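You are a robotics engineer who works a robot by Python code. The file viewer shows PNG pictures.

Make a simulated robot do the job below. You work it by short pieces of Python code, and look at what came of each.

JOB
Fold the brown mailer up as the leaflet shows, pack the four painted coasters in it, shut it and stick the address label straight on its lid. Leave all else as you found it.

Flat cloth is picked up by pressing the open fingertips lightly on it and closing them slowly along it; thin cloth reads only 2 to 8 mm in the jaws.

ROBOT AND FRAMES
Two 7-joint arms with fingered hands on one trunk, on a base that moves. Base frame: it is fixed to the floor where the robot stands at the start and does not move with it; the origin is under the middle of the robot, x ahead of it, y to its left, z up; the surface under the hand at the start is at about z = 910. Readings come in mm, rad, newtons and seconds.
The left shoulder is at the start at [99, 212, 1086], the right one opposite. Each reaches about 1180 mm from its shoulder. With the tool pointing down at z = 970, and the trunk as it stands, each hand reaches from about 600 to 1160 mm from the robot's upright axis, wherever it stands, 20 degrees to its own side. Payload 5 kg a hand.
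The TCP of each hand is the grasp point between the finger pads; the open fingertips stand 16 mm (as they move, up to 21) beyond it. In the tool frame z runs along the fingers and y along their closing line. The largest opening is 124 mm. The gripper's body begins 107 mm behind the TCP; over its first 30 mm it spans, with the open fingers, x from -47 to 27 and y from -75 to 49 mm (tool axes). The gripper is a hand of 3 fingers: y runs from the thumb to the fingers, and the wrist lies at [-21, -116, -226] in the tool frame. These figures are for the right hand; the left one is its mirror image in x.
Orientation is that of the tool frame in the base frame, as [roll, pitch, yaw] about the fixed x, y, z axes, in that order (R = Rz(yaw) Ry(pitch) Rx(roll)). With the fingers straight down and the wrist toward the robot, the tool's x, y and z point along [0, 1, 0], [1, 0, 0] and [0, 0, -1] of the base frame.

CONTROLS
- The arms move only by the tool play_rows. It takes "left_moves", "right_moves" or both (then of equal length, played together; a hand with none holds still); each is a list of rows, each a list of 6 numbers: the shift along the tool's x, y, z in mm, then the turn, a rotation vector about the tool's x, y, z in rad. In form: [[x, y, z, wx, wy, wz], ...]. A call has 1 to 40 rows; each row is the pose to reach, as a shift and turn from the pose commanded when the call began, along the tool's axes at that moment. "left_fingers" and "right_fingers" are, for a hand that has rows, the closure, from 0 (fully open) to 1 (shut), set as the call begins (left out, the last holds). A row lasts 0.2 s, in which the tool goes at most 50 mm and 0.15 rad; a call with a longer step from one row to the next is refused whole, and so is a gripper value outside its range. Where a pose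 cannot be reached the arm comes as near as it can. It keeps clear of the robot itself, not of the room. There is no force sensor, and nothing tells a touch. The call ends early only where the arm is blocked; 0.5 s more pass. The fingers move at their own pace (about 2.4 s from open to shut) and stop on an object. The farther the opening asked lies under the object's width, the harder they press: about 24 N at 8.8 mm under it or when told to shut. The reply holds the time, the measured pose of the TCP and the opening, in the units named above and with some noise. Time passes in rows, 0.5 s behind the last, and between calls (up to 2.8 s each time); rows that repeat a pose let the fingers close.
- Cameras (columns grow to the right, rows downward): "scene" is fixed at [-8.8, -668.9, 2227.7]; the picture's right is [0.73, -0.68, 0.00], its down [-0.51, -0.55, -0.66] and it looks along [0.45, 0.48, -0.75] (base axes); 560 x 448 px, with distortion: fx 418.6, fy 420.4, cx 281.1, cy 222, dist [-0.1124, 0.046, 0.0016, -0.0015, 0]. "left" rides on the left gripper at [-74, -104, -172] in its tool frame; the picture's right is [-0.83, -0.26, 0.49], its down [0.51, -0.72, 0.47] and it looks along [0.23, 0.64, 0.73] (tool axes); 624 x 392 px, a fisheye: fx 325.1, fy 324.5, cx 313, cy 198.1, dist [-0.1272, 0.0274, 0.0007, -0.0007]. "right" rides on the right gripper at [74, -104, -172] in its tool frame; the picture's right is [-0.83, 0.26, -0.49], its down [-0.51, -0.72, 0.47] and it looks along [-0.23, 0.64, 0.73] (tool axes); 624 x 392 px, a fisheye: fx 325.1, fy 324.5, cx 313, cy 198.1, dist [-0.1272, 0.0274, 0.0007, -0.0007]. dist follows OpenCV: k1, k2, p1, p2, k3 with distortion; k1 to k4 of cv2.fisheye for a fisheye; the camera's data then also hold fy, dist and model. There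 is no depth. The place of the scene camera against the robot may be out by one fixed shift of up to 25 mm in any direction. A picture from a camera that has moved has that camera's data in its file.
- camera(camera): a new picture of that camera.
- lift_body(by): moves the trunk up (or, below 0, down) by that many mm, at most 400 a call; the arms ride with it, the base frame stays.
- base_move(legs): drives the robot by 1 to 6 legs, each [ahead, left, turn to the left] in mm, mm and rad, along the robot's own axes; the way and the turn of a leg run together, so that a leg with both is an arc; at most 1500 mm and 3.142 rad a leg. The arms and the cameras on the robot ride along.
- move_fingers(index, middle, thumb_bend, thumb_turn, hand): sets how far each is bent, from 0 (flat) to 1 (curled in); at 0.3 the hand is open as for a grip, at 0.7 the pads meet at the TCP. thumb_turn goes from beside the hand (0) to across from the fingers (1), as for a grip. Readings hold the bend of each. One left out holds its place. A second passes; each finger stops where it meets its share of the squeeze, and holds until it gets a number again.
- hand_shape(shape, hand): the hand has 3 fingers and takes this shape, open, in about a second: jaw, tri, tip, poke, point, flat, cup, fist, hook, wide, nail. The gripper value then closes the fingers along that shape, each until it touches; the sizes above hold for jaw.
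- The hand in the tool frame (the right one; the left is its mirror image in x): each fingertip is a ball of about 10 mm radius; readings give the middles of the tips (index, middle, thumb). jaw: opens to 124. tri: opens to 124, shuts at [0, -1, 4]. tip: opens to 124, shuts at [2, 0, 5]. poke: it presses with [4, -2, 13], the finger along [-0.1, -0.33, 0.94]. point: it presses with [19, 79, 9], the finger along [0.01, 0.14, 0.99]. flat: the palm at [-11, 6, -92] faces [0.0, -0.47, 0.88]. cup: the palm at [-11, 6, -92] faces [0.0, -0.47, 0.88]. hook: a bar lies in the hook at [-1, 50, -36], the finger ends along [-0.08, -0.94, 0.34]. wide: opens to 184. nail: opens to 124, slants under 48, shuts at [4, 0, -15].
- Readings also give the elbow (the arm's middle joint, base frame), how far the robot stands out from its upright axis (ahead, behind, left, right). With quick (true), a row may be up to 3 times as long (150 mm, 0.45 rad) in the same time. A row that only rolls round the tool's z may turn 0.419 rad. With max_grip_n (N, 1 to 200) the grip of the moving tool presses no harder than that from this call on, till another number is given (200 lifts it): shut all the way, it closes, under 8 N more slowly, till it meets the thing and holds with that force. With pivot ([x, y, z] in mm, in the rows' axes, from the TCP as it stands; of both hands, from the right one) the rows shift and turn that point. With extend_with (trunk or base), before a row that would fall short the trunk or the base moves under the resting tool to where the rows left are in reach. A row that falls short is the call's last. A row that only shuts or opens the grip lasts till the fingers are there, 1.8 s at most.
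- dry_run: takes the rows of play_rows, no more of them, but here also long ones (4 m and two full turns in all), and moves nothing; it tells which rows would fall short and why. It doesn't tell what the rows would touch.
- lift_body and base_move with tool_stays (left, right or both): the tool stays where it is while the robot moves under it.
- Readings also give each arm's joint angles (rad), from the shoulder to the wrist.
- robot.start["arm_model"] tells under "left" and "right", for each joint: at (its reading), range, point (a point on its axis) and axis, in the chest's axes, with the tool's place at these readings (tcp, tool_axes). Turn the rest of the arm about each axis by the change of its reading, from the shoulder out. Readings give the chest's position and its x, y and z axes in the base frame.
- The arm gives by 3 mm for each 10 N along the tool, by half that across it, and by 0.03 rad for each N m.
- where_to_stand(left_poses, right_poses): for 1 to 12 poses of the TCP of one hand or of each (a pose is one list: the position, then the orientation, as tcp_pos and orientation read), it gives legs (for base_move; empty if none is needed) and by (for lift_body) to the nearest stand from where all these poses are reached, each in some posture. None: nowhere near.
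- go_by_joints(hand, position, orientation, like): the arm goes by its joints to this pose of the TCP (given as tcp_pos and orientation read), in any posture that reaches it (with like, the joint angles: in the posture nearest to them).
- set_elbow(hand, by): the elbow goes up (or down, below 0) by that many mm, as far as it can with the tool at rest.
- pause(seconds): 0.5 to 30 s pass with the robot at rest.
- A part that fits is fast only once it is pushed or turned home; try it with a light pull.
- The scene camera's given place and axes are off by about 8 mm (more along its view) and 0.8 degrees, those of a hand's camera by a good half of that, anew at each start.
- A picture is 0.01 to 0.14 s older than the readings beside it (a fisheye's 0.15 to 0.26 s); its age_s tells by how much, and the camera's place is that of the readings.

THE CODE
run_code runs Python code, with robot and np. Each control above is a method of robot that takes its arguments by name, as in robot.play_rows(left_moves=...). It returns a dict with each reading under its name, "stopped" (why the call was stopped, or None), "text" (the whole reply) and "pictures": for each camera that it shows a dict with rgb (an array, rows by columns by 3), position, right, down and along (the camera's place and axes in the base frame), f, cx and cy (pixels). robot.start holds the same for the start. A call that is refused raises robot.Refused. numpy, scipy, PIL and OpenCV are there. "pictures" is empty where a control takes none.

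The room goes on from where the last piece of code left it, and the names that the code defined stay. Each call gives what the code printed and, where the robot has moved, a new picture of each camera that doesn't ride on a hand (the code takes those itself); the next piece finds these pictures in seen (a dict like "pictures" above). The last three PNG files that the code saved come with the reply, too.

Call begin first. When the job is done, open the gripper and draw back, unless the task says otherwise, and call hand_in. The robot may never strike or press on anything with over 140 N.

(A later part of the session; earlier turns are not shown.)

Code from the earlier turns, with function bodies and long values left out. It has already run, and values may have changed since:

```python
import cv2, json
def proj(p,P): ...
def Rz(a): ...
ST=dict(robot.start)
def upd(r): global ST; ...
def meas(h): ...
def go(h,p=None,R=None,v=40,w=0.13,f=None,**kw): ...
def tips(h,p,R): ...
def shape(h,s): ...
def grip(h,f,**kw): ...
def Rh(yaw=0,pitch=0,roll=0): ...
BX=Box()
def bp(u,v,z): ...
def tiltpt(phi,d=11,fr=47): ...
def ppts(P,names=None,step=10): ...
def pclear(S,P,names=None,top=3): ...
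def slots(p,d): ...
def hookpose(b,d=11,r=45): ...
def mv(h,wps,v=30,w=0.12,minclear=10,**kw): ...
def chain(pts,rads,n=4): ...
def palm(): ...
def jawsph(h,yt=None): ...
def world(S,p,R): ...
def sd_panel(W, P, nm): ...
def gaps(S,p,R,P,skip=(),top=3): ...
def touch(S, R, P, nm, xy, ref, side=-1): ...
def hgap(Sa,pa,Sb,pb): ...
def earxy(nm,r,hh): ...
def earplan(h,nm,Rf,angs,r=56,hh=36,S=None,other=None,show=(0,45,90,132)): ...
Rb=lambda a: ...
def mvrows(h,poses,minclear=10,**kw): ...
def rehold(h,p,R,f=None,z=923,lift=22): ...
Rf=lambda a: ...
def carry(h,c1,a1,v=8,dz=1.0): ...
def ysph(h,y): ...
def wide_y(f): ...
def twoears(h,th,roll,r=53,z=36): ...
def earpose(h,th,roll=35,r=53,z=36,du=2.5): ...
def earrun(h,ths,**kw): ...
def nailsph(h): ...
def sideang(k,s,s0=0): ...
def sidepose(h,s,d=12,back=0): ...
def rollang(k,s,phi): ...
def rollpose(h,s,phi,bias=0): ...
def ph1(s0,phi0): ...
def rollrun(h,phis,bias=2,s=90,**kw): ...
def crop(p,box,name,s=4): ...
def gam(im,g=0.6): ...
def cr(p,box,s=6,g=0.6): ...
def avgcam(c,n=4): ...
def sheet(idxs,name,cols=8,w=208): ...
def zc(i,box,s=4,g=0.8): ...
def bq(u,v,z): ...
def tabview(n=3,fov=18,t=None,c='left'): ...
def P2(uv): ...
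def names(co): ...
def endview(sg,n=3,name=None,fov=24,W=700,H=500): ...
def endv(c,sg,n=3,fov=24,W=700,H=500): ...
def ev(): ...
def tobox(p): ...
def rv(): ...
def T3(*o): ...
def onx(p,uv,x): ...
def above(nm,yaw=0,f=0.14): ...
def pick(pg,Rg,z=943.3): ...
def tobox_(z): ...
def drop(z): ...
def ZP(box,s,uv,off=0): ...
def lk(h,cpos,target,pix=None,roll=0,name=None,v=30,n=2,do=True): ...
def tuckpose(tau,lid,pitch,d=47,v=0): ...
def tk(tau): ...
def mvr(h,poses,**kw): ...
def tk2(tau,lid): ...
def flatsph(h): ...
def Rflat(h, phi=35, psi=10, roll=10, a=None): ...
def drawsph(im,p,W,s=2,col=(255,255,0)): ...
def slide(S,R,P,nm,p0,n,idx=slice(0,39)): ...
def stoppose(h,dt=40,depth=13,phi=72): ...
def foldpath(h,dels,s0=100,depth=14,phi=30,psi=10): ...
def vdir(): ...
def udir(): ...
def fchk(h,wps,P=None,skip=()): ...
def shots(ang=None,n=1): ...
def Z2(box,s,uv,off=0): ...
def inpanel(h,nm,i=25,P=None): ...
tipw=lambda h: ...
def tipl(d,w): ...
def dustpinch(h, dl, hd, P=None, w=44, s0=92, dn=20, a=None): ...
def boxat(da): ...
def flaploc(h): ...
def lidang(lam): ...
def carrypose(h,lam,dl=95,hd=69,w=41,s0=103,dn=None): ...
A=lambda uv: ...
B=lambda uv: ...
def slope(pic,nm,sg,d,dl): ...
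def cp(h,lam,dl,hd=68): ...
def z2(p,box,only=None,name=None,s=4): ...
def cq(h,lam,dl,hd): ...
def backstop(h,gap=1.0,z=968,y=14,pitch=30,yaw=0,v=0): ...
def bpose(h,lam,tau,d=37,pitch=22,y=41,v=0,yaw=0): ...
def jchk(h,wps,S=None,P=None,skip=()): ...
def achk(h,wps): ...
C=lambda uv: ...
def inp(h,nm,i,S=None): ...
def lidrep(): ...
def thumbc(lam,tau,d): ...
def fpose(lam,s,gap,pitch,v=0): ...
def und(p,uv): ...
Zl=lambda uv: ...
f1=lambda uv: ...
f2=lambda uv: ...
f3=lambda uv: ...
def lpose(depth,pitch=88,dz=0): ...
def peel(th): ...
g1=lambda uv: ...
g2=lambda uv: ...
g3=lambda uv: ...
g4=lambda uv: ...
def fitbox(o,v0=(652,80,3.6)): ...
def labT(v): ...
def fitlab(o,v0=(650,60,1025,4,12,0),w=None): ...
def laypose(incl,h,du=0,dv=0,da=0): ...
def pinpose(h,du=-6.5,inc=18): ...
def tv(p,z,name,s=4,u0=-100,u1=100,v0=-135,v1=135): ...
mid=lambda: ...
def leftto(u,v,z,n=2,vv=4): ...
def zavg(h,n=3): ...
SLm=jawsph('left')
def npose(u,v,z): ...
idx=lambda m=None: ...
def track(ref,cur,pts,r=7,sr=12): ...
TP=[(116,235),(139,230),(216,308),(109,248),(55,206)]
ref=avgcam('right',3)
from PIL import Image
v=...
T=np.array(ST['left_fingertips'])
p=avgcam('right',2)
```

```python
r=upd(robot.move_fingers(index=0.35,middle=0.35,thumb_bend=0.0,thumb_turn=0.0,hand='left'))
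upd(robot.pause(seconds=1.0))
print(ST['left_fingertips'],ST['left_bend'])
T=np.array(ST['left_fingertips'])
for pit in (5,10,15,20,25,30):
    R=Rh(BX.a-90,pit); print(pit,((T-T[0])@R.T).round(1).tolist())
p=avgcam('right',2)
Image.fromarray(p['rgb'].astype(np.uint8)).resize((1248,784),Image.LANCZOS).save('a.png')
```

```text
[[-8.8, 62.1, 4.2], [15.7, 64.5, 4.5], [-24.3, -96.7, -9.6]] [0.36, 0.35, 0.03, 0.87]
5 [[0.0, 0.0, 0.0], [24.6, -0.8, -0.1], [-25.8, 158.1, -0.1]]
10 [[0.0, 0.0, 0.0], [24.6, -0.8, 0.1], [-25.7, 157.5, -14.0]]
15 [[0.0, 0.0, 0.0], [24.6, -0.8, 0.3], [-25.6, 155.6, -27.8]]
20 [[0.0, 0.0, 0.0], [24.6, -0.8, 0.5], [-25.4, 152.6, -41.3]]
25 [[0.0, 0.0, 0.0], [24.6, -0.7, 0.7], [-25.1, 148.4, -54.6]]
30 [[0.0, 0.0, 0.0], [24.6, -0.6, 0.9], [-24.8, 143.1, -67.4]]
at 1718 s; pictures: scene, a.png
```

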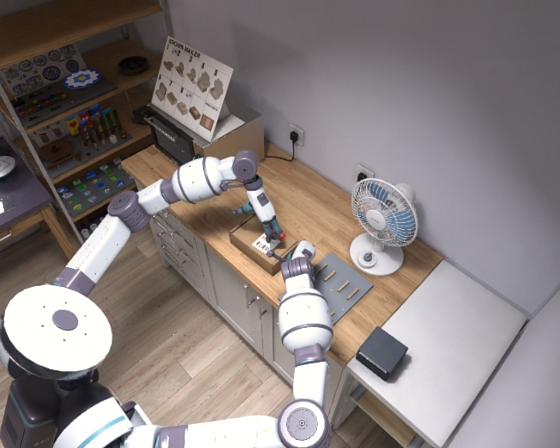

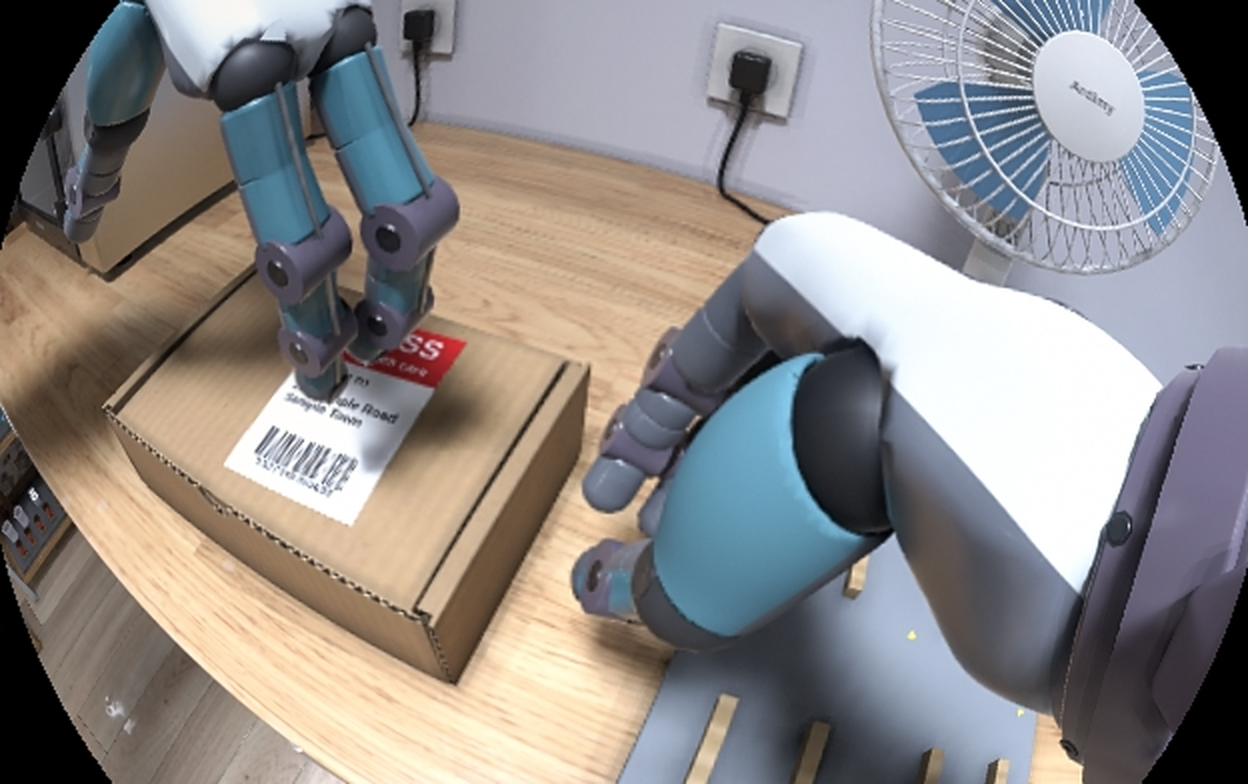

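```python
for i in range(3):
    r=upd(robot.move_fingers(thumb_bend=0.0,thumb_turn=0.0,hand='left'))
    print(ST['left_fingertips'],ST['left_bend'])
print(r['text'])
T=np.array(ST['left_fingertips'])
for pit in (5,10,15,20,25,30):
    R=Rh(BX.a-90,pit); print(pit,((T-T[0])@R.T).round(1).tolist())
p=avgcam('right',2)
Image.fromarray(p['rgb'].astype(np.uint8)).resize((1248,784),Image.LANCZOS).save('a.png')
```

```text
[[-9.3, 63.6, 4.9], [15.7, 64.5, 4.5], [-29.9, -98.3, -12.2]] [0.35, 0.35, 0.0, 0.84]
[[-9.3, 63.6, 4.9], [15.7, 64.5, 4.5], [-39.3, -97.2, -13.0]] [0.35, 0.35, 0.03, 0.77]
[[-9.3, 63.6, 4.9], [15.7, 64.5, 4.5], [-49.7, -96.7, -17.0]] [0.35, 0.35, 0.0, 0.75]
time_s: 1721.9
left_tcp_pos: [621.8, 80.1, 1060.9]
left_orientation: [-2.932, 0.001, 0.06]
left_gripper_width: 152.7
left_shape: fingers
left_bend: [0.35, 0.35, 0.0, 0.75]
left_fingertips: [[-9.3, 63.6, 4.9], [15.7, 64.5, 4.5], [-49.7, -96.7, -17.0]]
left_joint angles: [2.272, 0.487, -1.255, 1.164, 1.817, -1.623, -0.764]
left_elbow: [292.7, 377.5, 1153.2]
right_tcp_pos: [636.6, -84.0, 1005.6]
right_orientation: [3.033, -0.427, 1.758]
right_gripper_width: 11.2
right_shape: jaw
right_bend: [0.66, 0.66, 0.66, 1.0]
right_fingertips: [[9.0, 17.1, 5.7], [-13.9, 15.7, 4.9], [-0.2, -17.5, 3.9]]
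right_joint angles: [2.45, 0.756, -1.765, 1.679, 1.433, -0.745, 1.035]
right_elbow: [216.5, -536.6, 1194.9]
trunk travel left (down, up): [-293.0, 271.0]
robot x, y, heading: [-239.8, -25.6, -0.008]
stands out: [943.0, 295.0, 498.0, 601.0]
chest position: [-159.0, -25.8, 1116.5]
chest axes: [[0.8167, -0.0013, -0.577], [0.0016, 1.0, 0.0], [0.577, -0.0009, 0.8167]]
5 [[0.0, 0.0, 0.0], [25.0, 0.8, 0.5], [-50.7, 158.7, 7.8]]
10 [[0.0, 0.0, 0.0], [25.0, 0.8, 0.6], [-50.7, 158.7, -6.3]]
15 [[0.0, 0.0, 0.0], [25.0, 0.8, 0.6], [-50.7, 157.6, -20.3]]
20 [[0.0, 0.0, 0.0], [25.0, 0.9, 0.7], [-50.5, 155.2, -34.2]]
25 [[0.0, 0.0, 0.0], [25.0, 1.0, 0.7], [-50.3, 151.6, -47.9]]
30 [[0.0, 0.0, 0.0], [25.0, 1.0, 0.8], [-50.0, 146.9, -61.2]]
at 1722 s; pictures: scene, a.png
```

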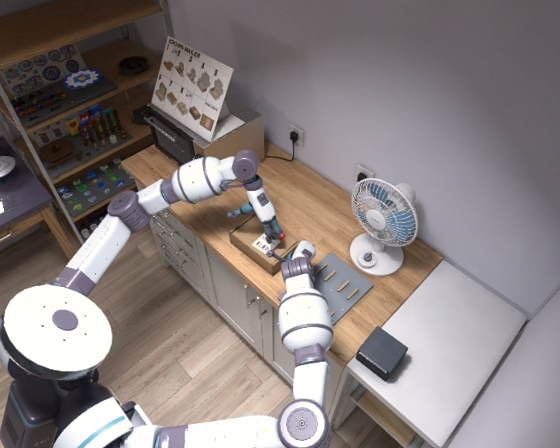

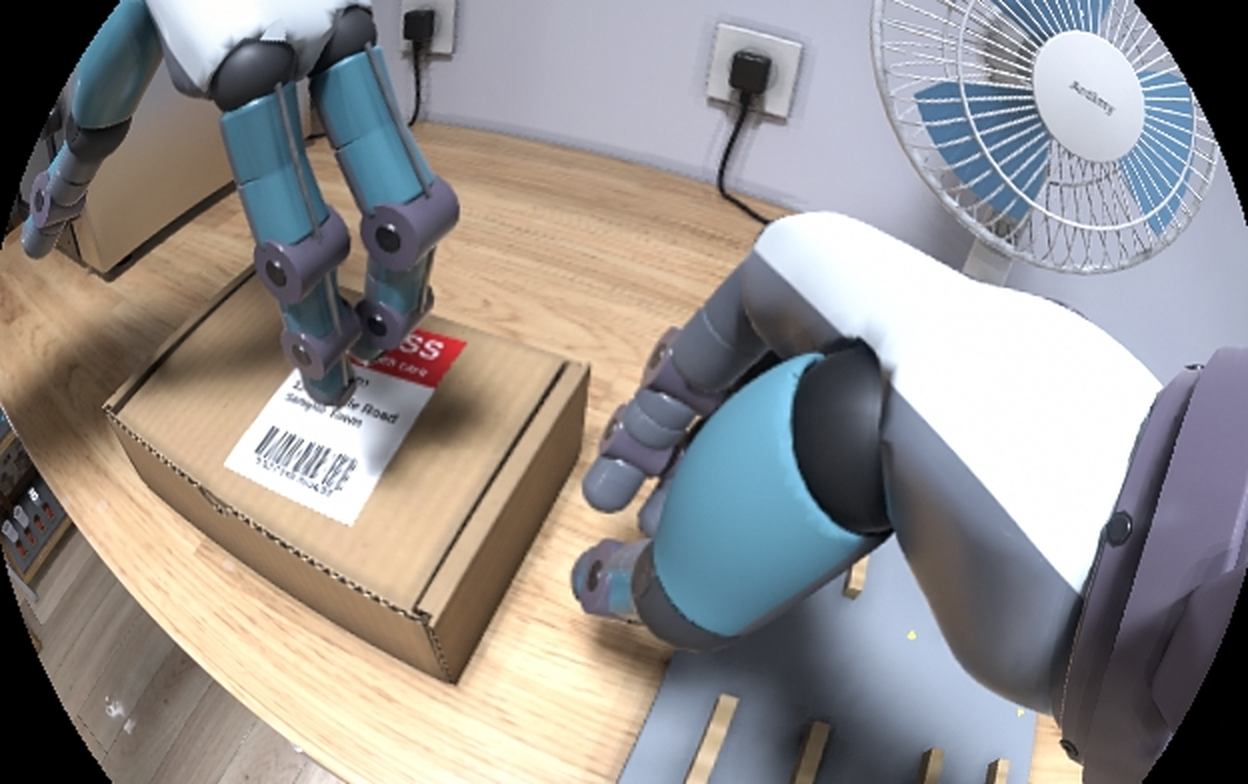

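```python
for i in range(5):
    r=upd(robot.move_fingers(thumb_bend=0.0,thumb_turn=0.0,hand='left'))
print(ST['left_fingertips'],ST['left_bend'])
TT=np.array(ST['left_fingertips'])
def dpose(u,v,z,d=0,piv=(60,-17),pit=22,roll=0):
    R=Rh(BX.a-90,pit,roll); p=bq(u,v,z)-R@TT[0]; c=bq(piv[0],piv[1],z)
    return c+Rz(d)@(p-c),Rz(d)@R
for roll in (-1,0,1):
    p_,R_=dpose(-38,-20,990,roll=roll); print(roll,[tobox(x).round(1).tolist() for x in p_+TT@R_.T])
mv('left',[dpose(-38,-20,1050)],v=25,w=0.08,quiet=True)
print([tobox(x).round(1).tolist() for x in tips('left',*meas('left'))])
p=avgcam('right',2)
Image.fromarray(p['rgb'].astype(np.uint8)).resize((1248,784),Image.LANCZOS).save('a.png')
```

```text
[[-9.3, 63.6, 4.9], [15.7, 64.5, 4.5], [-106.3, -84.0, -54.9]] [0.35, 0.35, 0.0, 0.36]
-1 [[-38.0, -20.0, 990.0], [-13.0, -20.8, 990.3], [-133.9, 139.9, 991.7]]
0 [[-38.0, -20.0, 990.0], [-13.0, -20.7, 990.7], [-135.0, 139.3, 990.2]]
1 [[-38.0, -20.0, 990.0], [-13.0, -20.5, 991.1], [-136.0, 138.6, 988.6]]
[[-37.2, -20.4, 1050.2], [-12.2, -21.1, 1050.9], [-145.2, 137.4, 1065.0]]
at 1731 s; pictures: scene, a.png
```

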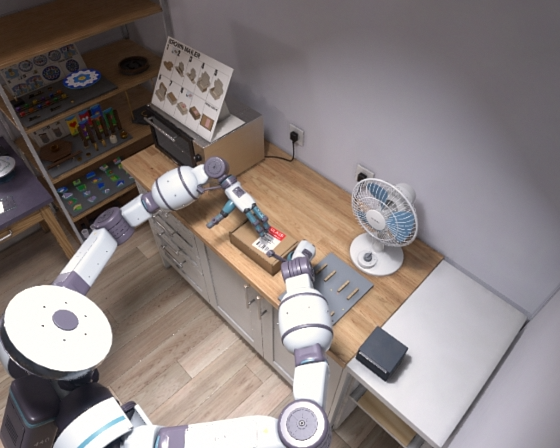

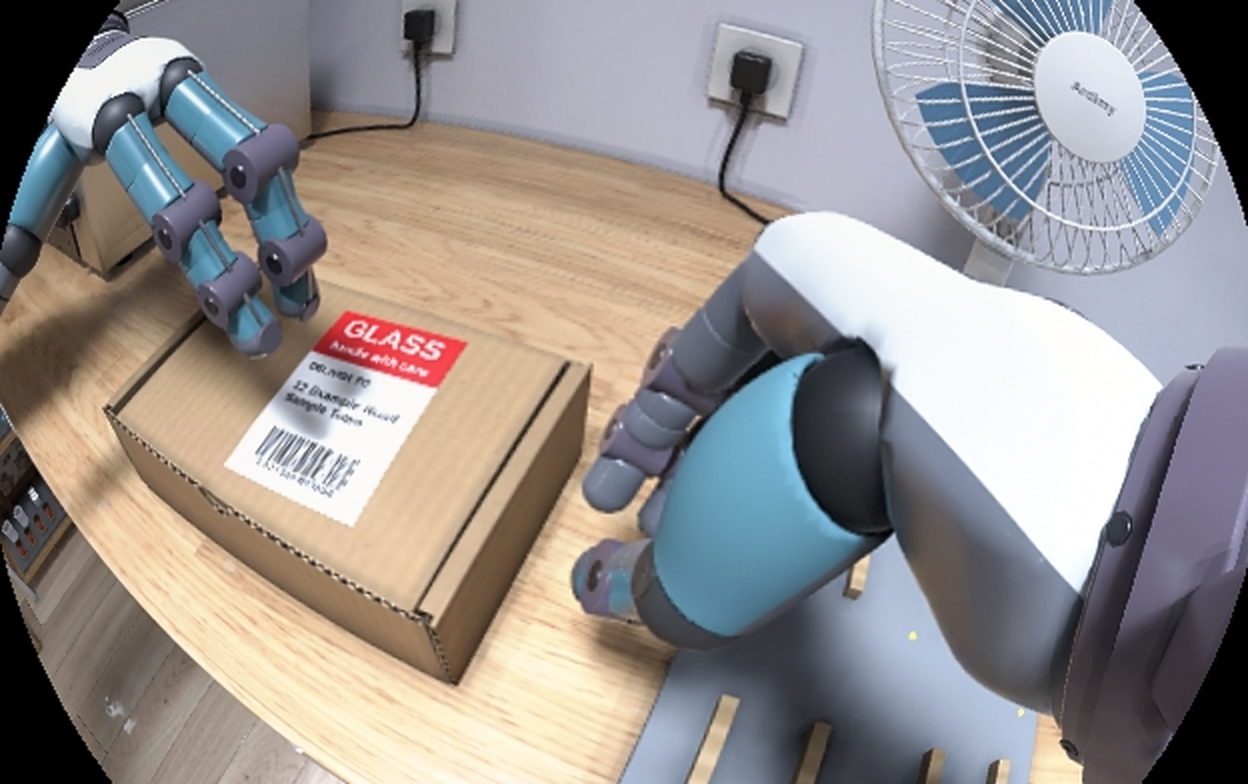

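```python
v=-34
mv('left',[dpose(-38,v,993)],v=15,quiet=True)
ref2=avgcam('right',3)
TP2=[(113,233),(177,261),(232,170),(216,308),(109,248),(55,206)]
def ti(m): return tobox(m+meas('left')[1]@TT[0])
for z in np.arange(991,984.9,-0.6):
    go('left',*dpose(-38,v,z),v=4,quiet=True)
    v+=2
    go('left',*dpose(-38,v,z),v=4,quiet=True)
    m=zavg('left',2)
    p=avgcam('right',2)
    t=np.array(track(ref2,p,TP2))
    print(round(z,1),v,ti(m).round(1),t.tolist())
    if abs(t[0,1])>1.1 or abs(t[4,1])>1.1: break
tv(p,980.5,'b.png')
Image.fromarray(p['rgb'].astype(np.uint8)).resize((1248,784),Image.LANCZOS).save('a.png')
```

```text
991.0 -32 [-36.  -32.2 990.1] [[0.0, 0.0], [0.1, -0.2], [0.1, -0.2], [0.1, -0.2], [0.0, 0.0], [0.0, 0.0]]
990.4 -30 [-37.  -29.4 989. ] [[0.0, 0.0], [0.1, -0.2], [0.1, -0.2], [0.1, -0.2], [0.0, 0.0], [0.0, 0.0]]
989.8 -28 [-36.2 -28.1 988.6] [[0.1, -0.2], [0.3, -0.1], [0.1, -0.2], [0.1, -0.2], [0.0, 0.0], [0.2, 0.3]]
989.2 -26 [-36.7 -26.6 987.7] [[0.0, 0.0], [0.1, -0.2], [0.1, -0.2], [0.1, -0.2], [0.0, 0.0], [0.2, 0.3]]
988.6 -24 [-36.7 -25.3 988.1] [[0.0, 0.0], [0.1, -0.2], [0.1, -0.2], [0.1, -0.2], [0.0, 0.0], [0.2, 0.3]]
988.0 -22 [-38.2 -20.7 988.2] [[0.4, -0.0], [0.1, -0.2], [0.1, -0.2], [0.3, -0.1], [0.1, -0.2], [0.2, 0.3]]
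987.4 -20 [-37.1 -18.9 987.7] [[0.5, -0.3], [0.2, -0.4], [0.1, -0.2], [0.4, -0.2], [0.3, -0.5], [0.2, -0.4]]
986.8 -18 [-35.9 -17.2 988.5] [[0.5, -0.3], [0.3, -0.6], [0.2, -0.4], [0.4, -0.2], [0.3, -0.5], [0.2, -0.4]]
986.2 -16 [-37.4 -17.2 986.7] [[0.4, -0.0], [0.1, -0.2], [0.0, 0.0], [0.3, -0.1], [0.3, -0.1], [0.2, -0.4]]
985.6 -14 [-37.8 -14.8 987.5] [[0.5, -0.3], [0.3, -0.1], [0.0, 0.0], [0.4, 0.0], [0.3, -0.1], [0.2, -0.4]]
985.0 -12 [-37.4 -12.  986.8] [[0.5, -0.3], [0.4, -0.2], [0.1, -0.2], [0.4, 0.0], [0.5, -0.3], [0.2, -0.4]]
at 1756 s; pictures: scene, b.png, a.png
```

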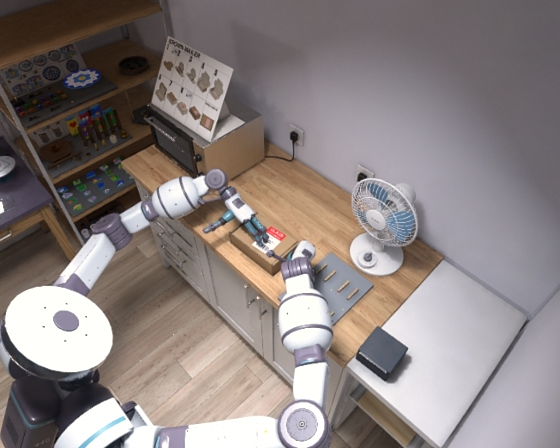

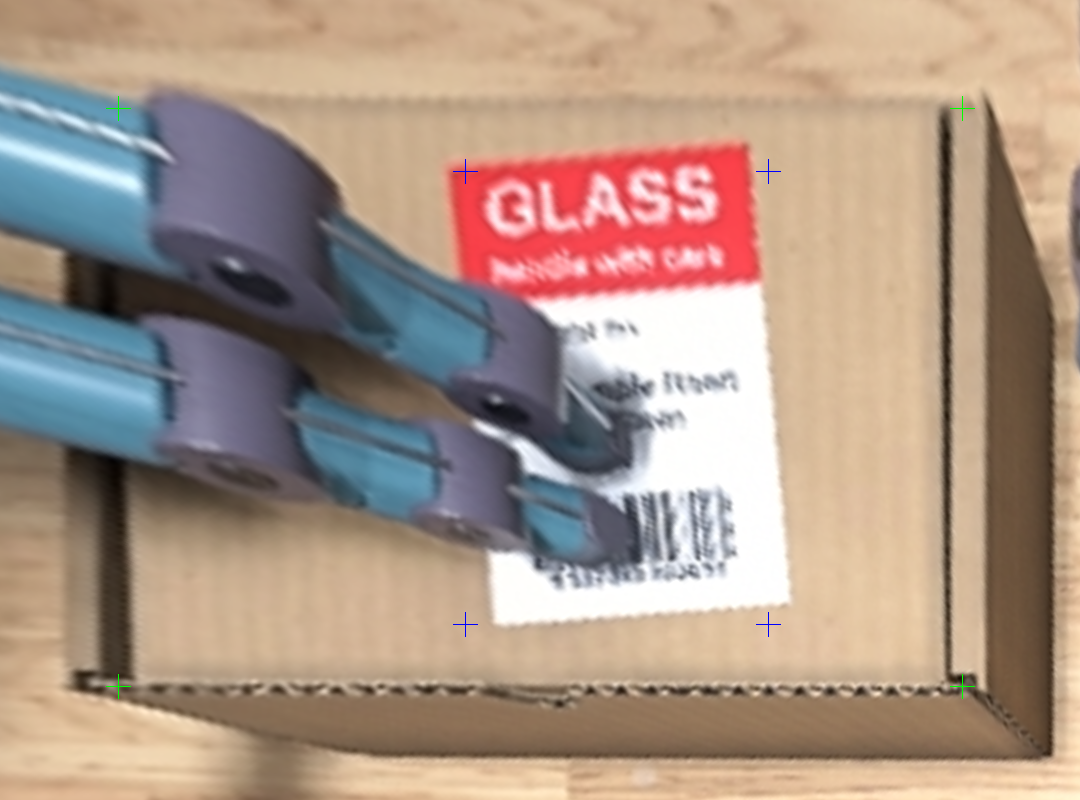

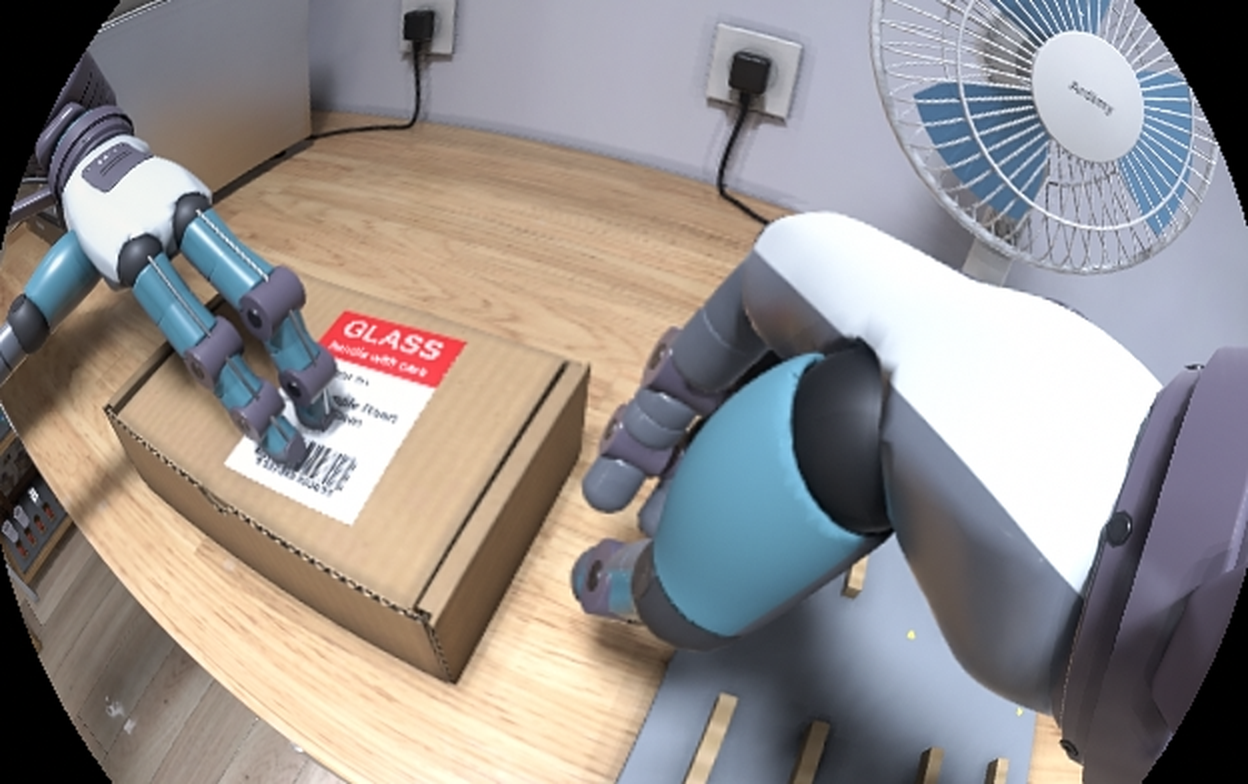

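```python
upd(robot.pause(seconds=0.5))
print(ST['left_fingertips'],ST['left_bend'],TT.tolist())
print([tobox(x).round(1).tolist() for x in tips('left',*meas('left'))])
p=avgcam('right',4); pl=avgcam('left',4)
im=cv2.resize(p['rgb'][170:280,90:210],None,fx=8,fy=8,interpolation=cv2.INTER_CUBIC)
for x in tips('left',*meas('left'))[:2]:
    q=(np.ravel(proj(p,x[None]))-[90,170]+0.5)*8; cv2.circle(im,(int(q[0]),int(q[1])),5,(0,255,0),2)
Image.fromarray(im).save('a.png')
Image.fromarray(pl['rgb']).resize((1248,784),Image.LANCZOS).save('c.png')
```

```text
[[-9.3, 63.6, 4.9], [14.8, 66.2, 4.9], [-133.0, -54.7, -109.5]] [0.35, 0.34, 0.04, 0.0] [[-9.3, 63.6, 4.9], [15.7, 64.5, 4.5], [-106.3, -84.0, -54.9]]
[[-37.4, -12.0, 986.8], [-13.3, -14.5, 987.9], [-161.1, 141.2, 1046.7]]
at 1757 s; pictures: scene, a.png, c.png
```

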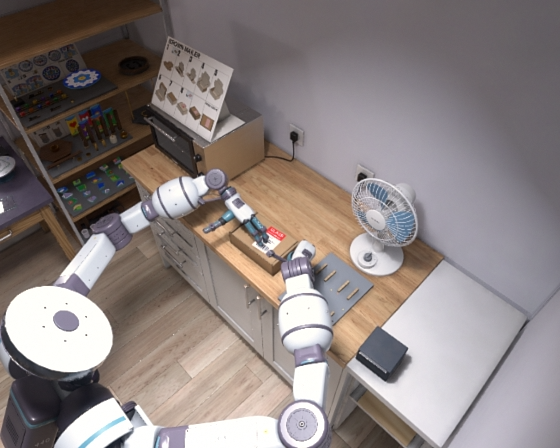

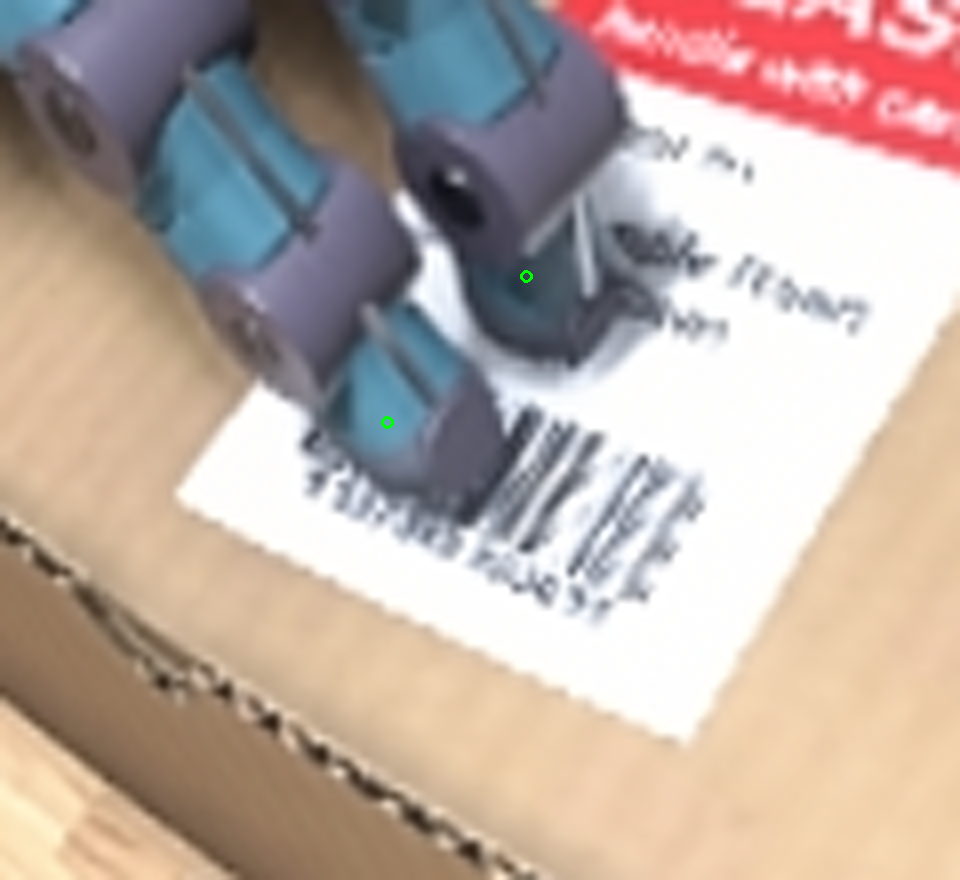

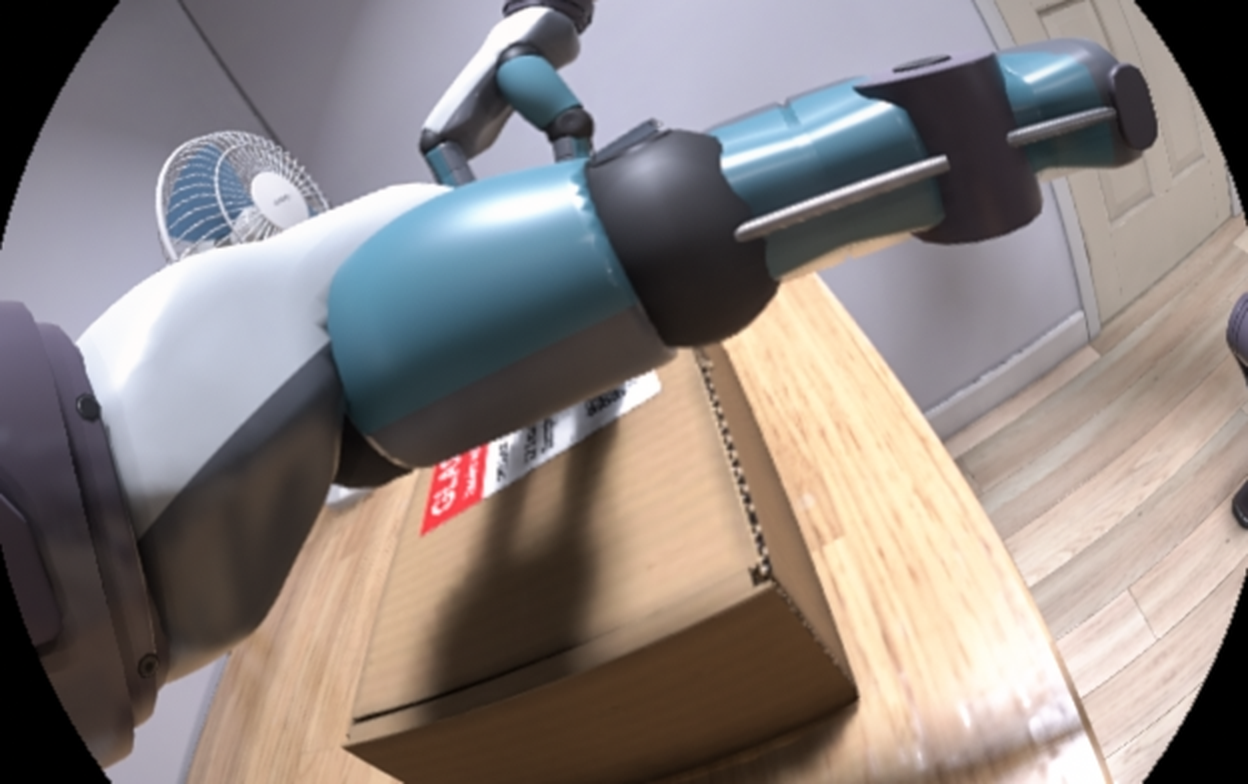

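```python
mv('left',[dpose(-38,-12,1060)],v=25,quiet=True)
mv('left',[(bq(-40,-30,1060),Rh(BX.a-90,0))],v=25,w=0.08,quiet=True)
shape('left','nail')
grip('left',0.0,max_grip_n=40)
for i in range(2): upd(robot.pause(seconds=1))
print(ST['left_fingertips'],ST['left_bend'])
grip('left',0.7)
upd(robot.pause(seconds=1)); print(ST['left_fingertips'],ST['left_bend'],ST['left_gripper_width'])
p=avgcam('right',3); pl=avgcam('left',3)
Image.fromarray(p['rgb']).resize((1248,784),Image.LANCZOS).save('a.png')
Image.fromarray(pl['rgb']).resize((1248,784),Image.LANCZOS).save('c.png')
```

```text
left nail [0.3, 0.9, 0.33, 0.93] [[0.6, 70.9, 2.8], [13.2, -4.1, -50.5], [-5.0, -74.3, 1.7]] 117.1 
left grip 0.0 [0.3, 0.93, 0.33, 0.97] [[0.6, 70.9, 2.8], [13.4, -3.6, -57.1], [0.3, -73.0, 2.4]] 117.1
[[0.6, 70.9, 2.8], [13.4, -3.6, -57.1], [0.3, -73.0, 2.4]] [0.3, 0.93, 0.3, 0.97]
left grip 0.7 [0.69, 0.93, 0.5, 1.0] [[-3.8, 29.0, -14.4], [13.4, -3.6, -57.1], [-3.1, -30.4, -15.8]] 37.8
[[-3.8, 29.0, -14.4], [13.4, -3.6, -57.1], [-3.1, -30.4, -15.8]] [0.69, 0.93, 0.5, 1.0] 37.6
at 1767 s; pictures: scene, a.png, c.png
```

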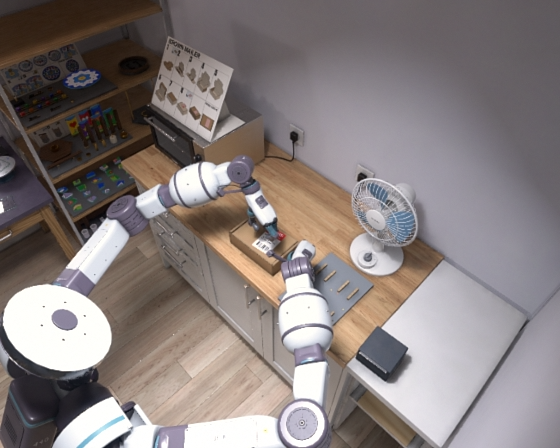

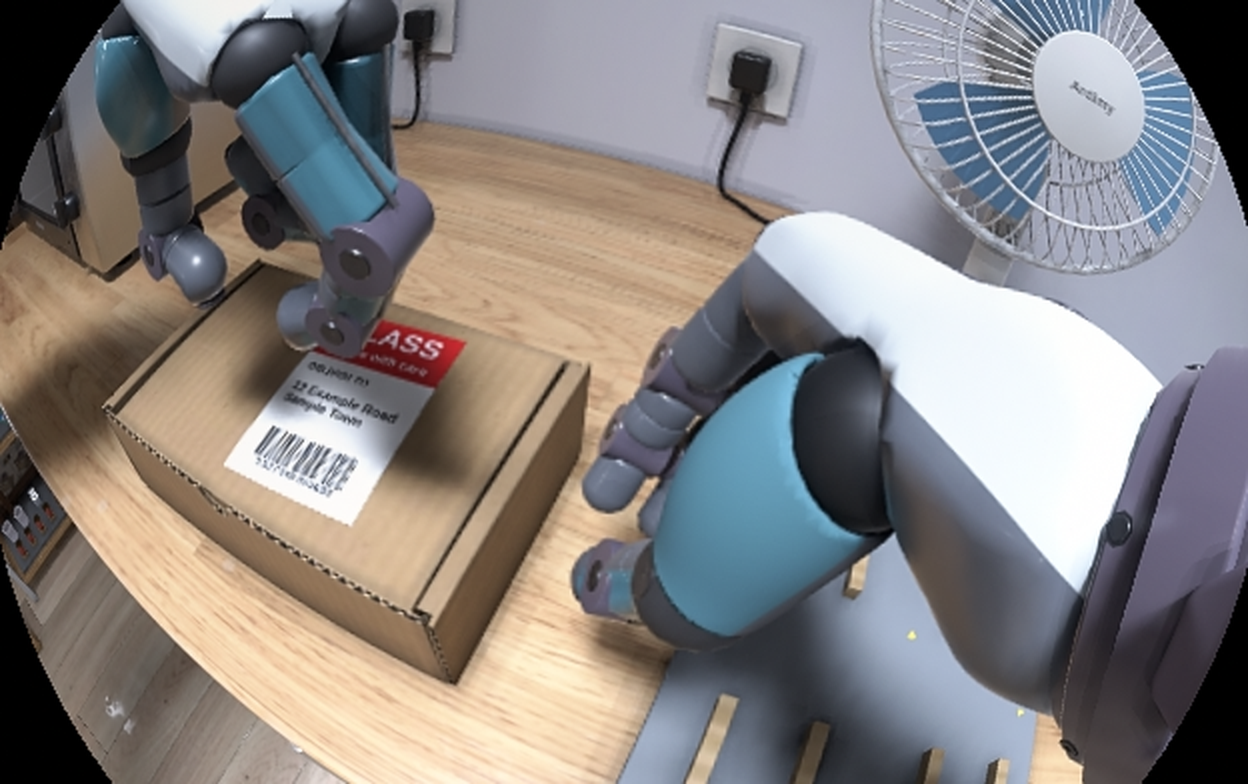

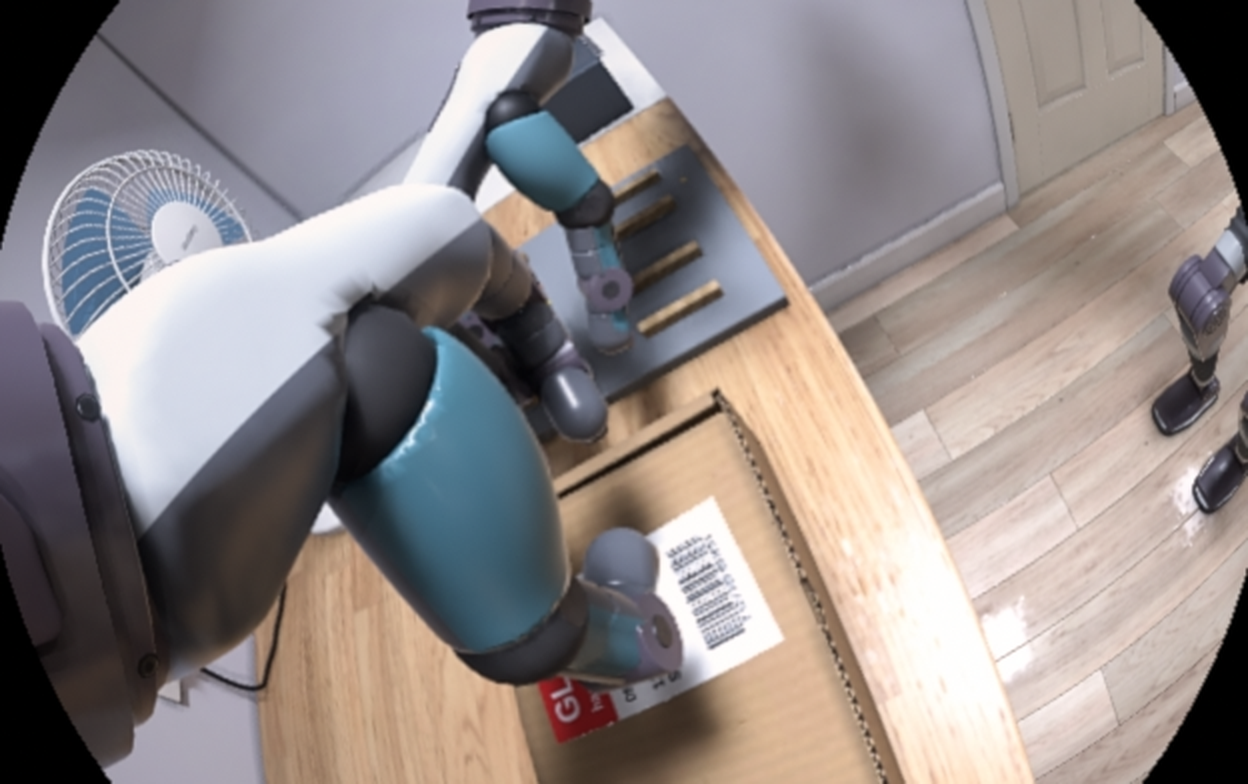

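```python
TN=np.array(ST['left_fingertips']); RN=Rh(BX.a-90,-2.5)
def kpose(u,v,z): return bq(u,v,z)-RN@TN[0],RN
def ki(m): return tobox(m+meas('left')[1]@TN[0])
mv('left',[kpose(-40,-72,1030),kpose(-40,-72,996)],v=15,quiet=True)
for z in (994,992,990.5,989,987.5,986.5):
    go('left',*kpose(-40,-72,z),v=4,quiet=True)
    m=zavg('left',4); k=ki(m); print(z,k.round(1),round(k[2]-z,1))
    if k[2]-z>1.6: break
p=avgcam('right',4); pl=avgcam('left',3)
print(track(ref2,p,TP2))
Image.fromarray(zc(p,(90,170,250,320),6,1.0)).save('a.png')
Image.fromarray(pl['rgb']).resize((1248,784),Image.LANCZOS).save('c.png')
```

```text
994 [-39.5 -71.9 991.9] -2.1
992 [-38.7 -73.8 991.2] -0.8
990.5 [-39.4 -72.  988.5] -2.0
989 [-38.7 -72.5 987.8] -1.2
987.5 [-38.8 -72.6 987.2] -0.3
986.5 [-39.7 -72.6 988.2] 1.7
[[0.4, -0.0], [-0.1, 0.2], [0.3, -0.7], [0.3, -0.1], [0.3, -0.1], [-10.1, 19.4]]
at 1784 s; pictures: scene, a.png, c.png
```

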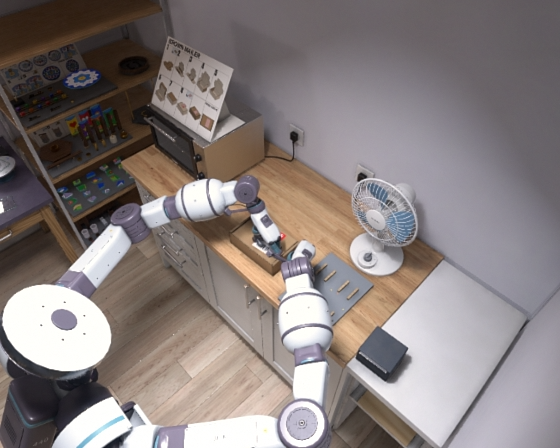

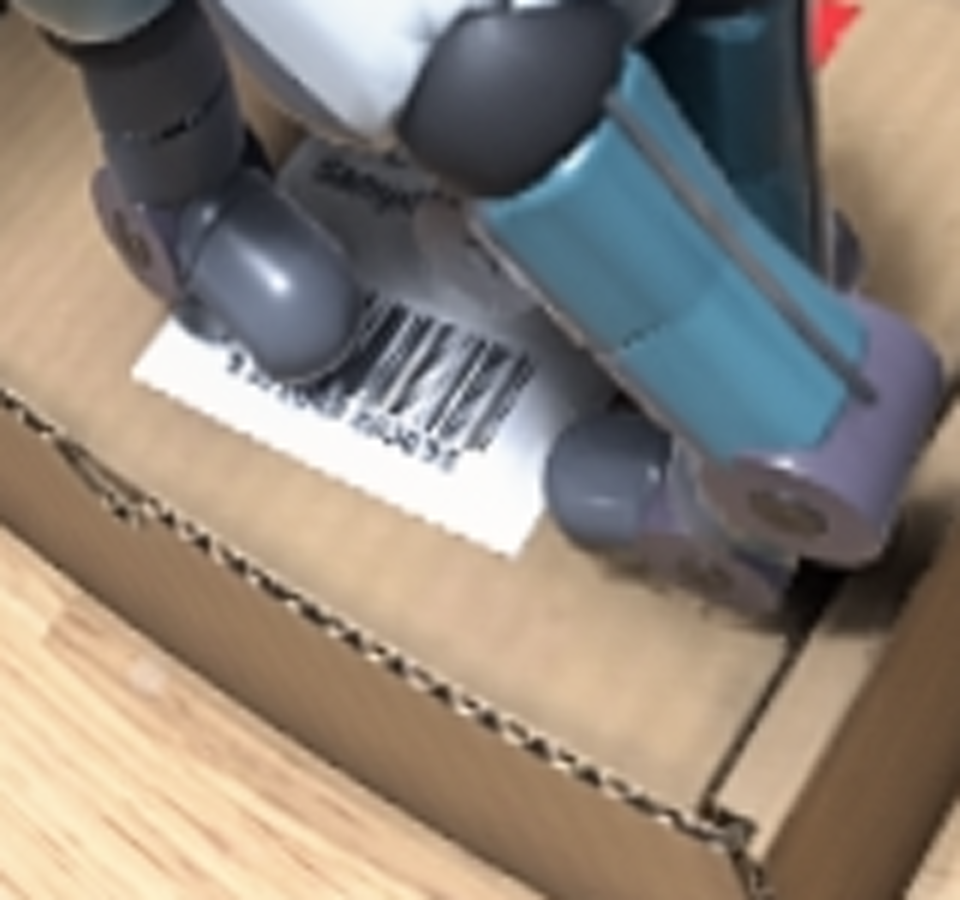

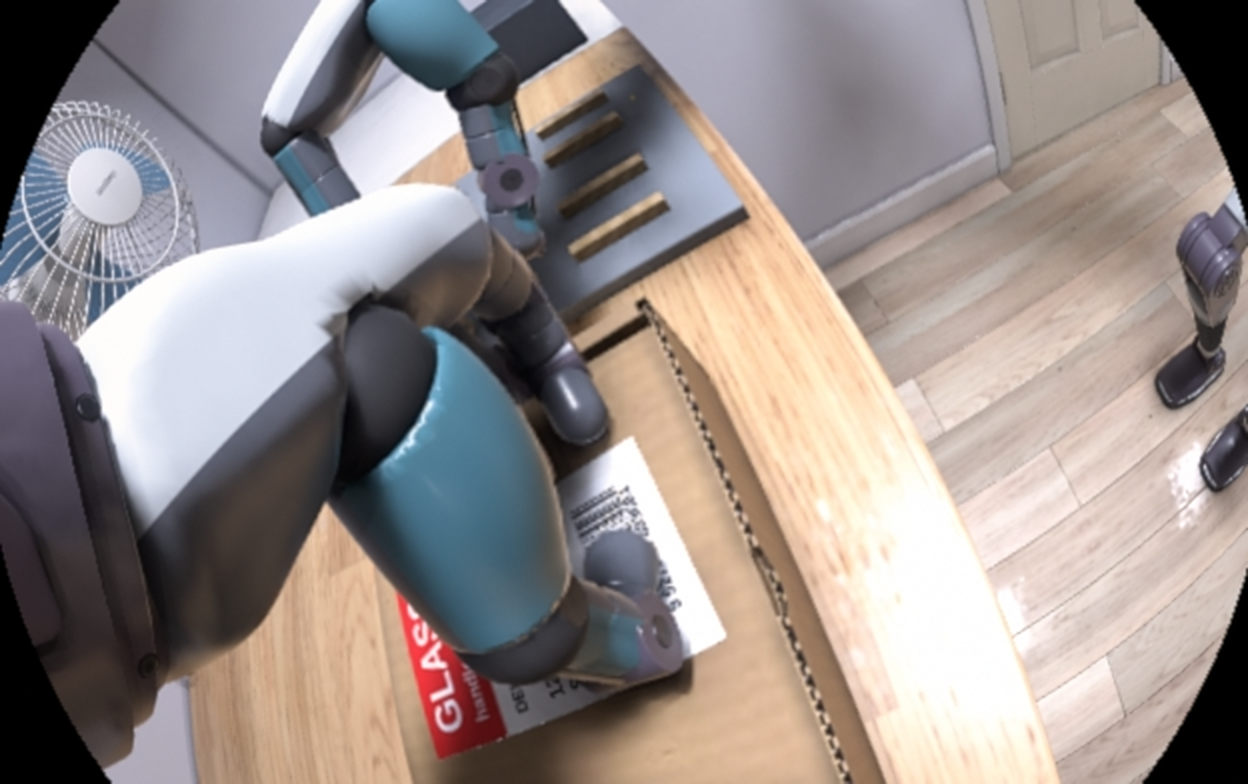

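```python
TP3=[(113,233),(177,261),(232,170),(216,308),(109,248)]
for v in np.arange(-69,-49,2.0):
    go('left',*kpose(-40,v,987),v=5,quiet=True)
    m=zavg('left',1)
    p=avgcam('right',2)
    t=np.array(track(ref2,p,TP3))
    print(v,ki(m).round(1),t.tolist())
    if abs(t[1,1])>2.5 or abs(t[4,1])>2.5: break
pl=avgcam('left',3)
Image.fromarray(zc(p,(90,170,250,320),6,1.0)).save('a.png')
Image.fromarray(zc(pl,(230,150,390,300),6,1.0)).save('c.png')
```

```text
-69.0 [-39.4 -69.5 988. ] [[0.5, -0.3], [0.2, 0.1], [0.1, -0.2], [0.4, 0.0], [0.5, -0.3]]
-67.0 [-38.7 -68.2 987.1] [[0.4, -0.0], [-0.5, 0.4], [0.0, 0.0], [0.2, 0.1], [0.2, 0.2]]
-65.0 [-38.9 -65.8 987.4] [[0.5, -0.3], [-1.0, 0.8], [0.1, -0.2], [0.4, 0.2], [0.3, -0.1]]
-63.0 [-38.2 -63.6 986.3] [[0.6, 0.6], [-0.5, 1.4], [0.2, 0.4], [0.5, 0.7], [0.5, 0.8]]
-61.0 [-39.4 -62.2 987. ] [[0.5, 3.9], [-2.2, 4.4], [0.0, 3.5], [0.0, 4.1], [0.5, 3.8]]
at 1789 s; pictures: scene, a.png, c.png
```

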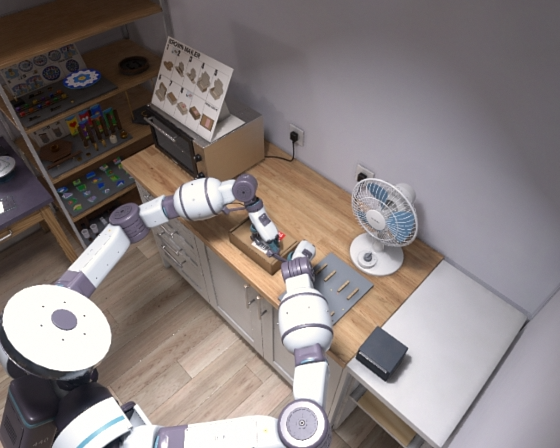

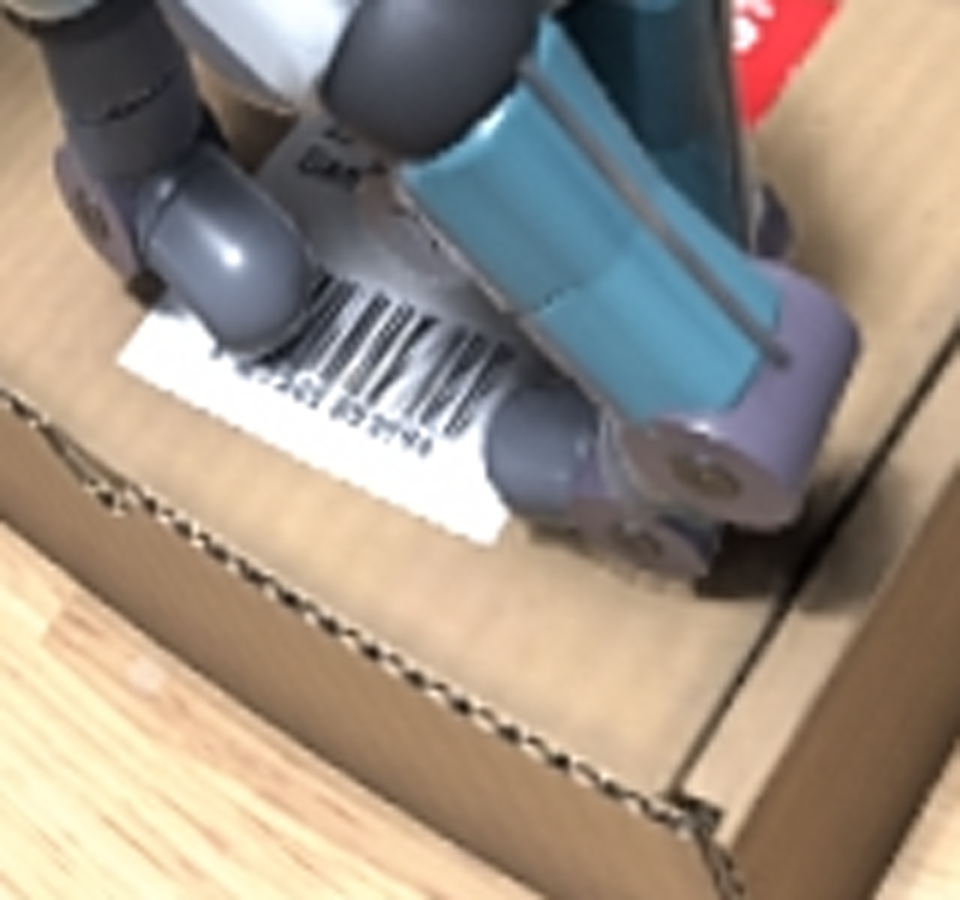

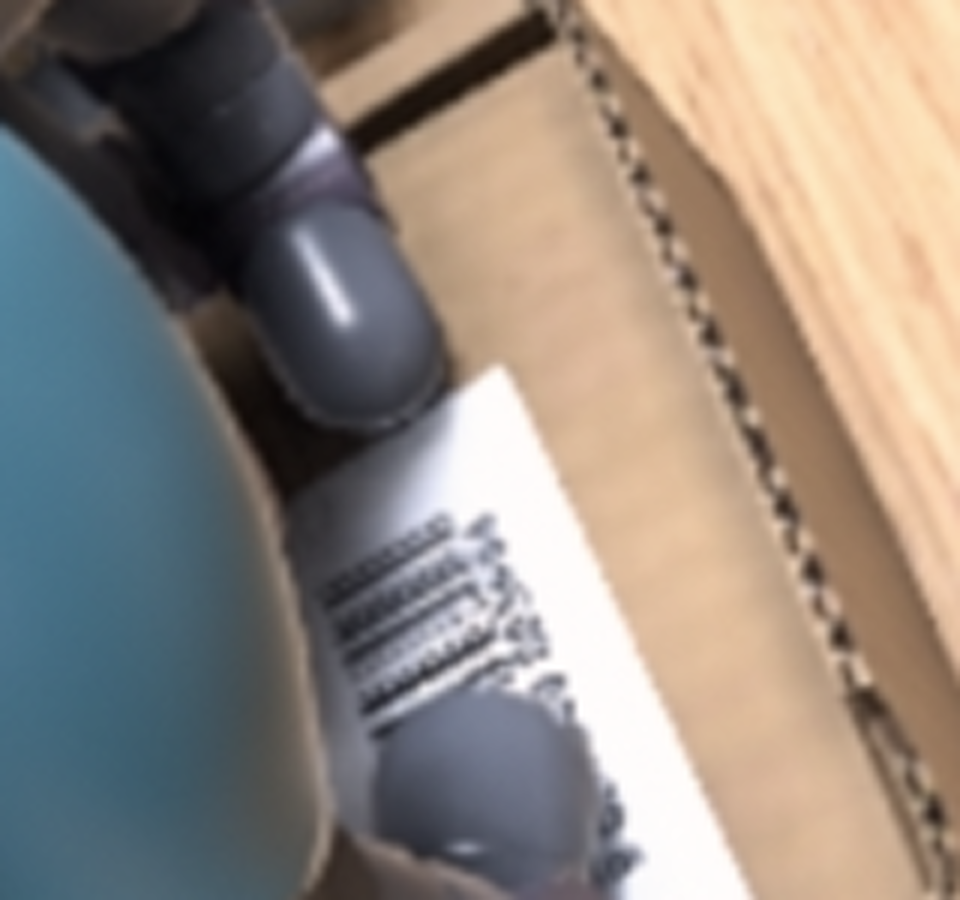

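```python
go('left',*kpose(-40,-65,988),v=5,quiet=True)
go('left',*kpose(-40,-65,1060),v=25,quiet=True)
shape('left','jaw'); grip('left',0.9)
mv('left',[(bq(-20,170,1090),Rh(BX.a-70,10))],v=40,w=0.1,quiet=True)
p=avgcam('right',4)
tv(p,979.5,'b.png');
Image.fromarray(p['rgb']).resize((1248,784),Image.LANCZOS).save('a.png')
```

```text
left jaw [0.3, 0.33, 0.33, 0.98] [[-8.8, 70.9, 3.6], [14.6, 67.9, 5.0], [-1.0, -72.5, 1.6]] 117.4 
left grip 0.9 [0.68, 0.67, 0.65, 1.0] [[-7.9, 14.4, 4.2], [15.8, 15.2, 4.6], [-0.4, -16.5, 3.4]] 14.5
at 1797 s; pictures: scene, b.png, a.png
```

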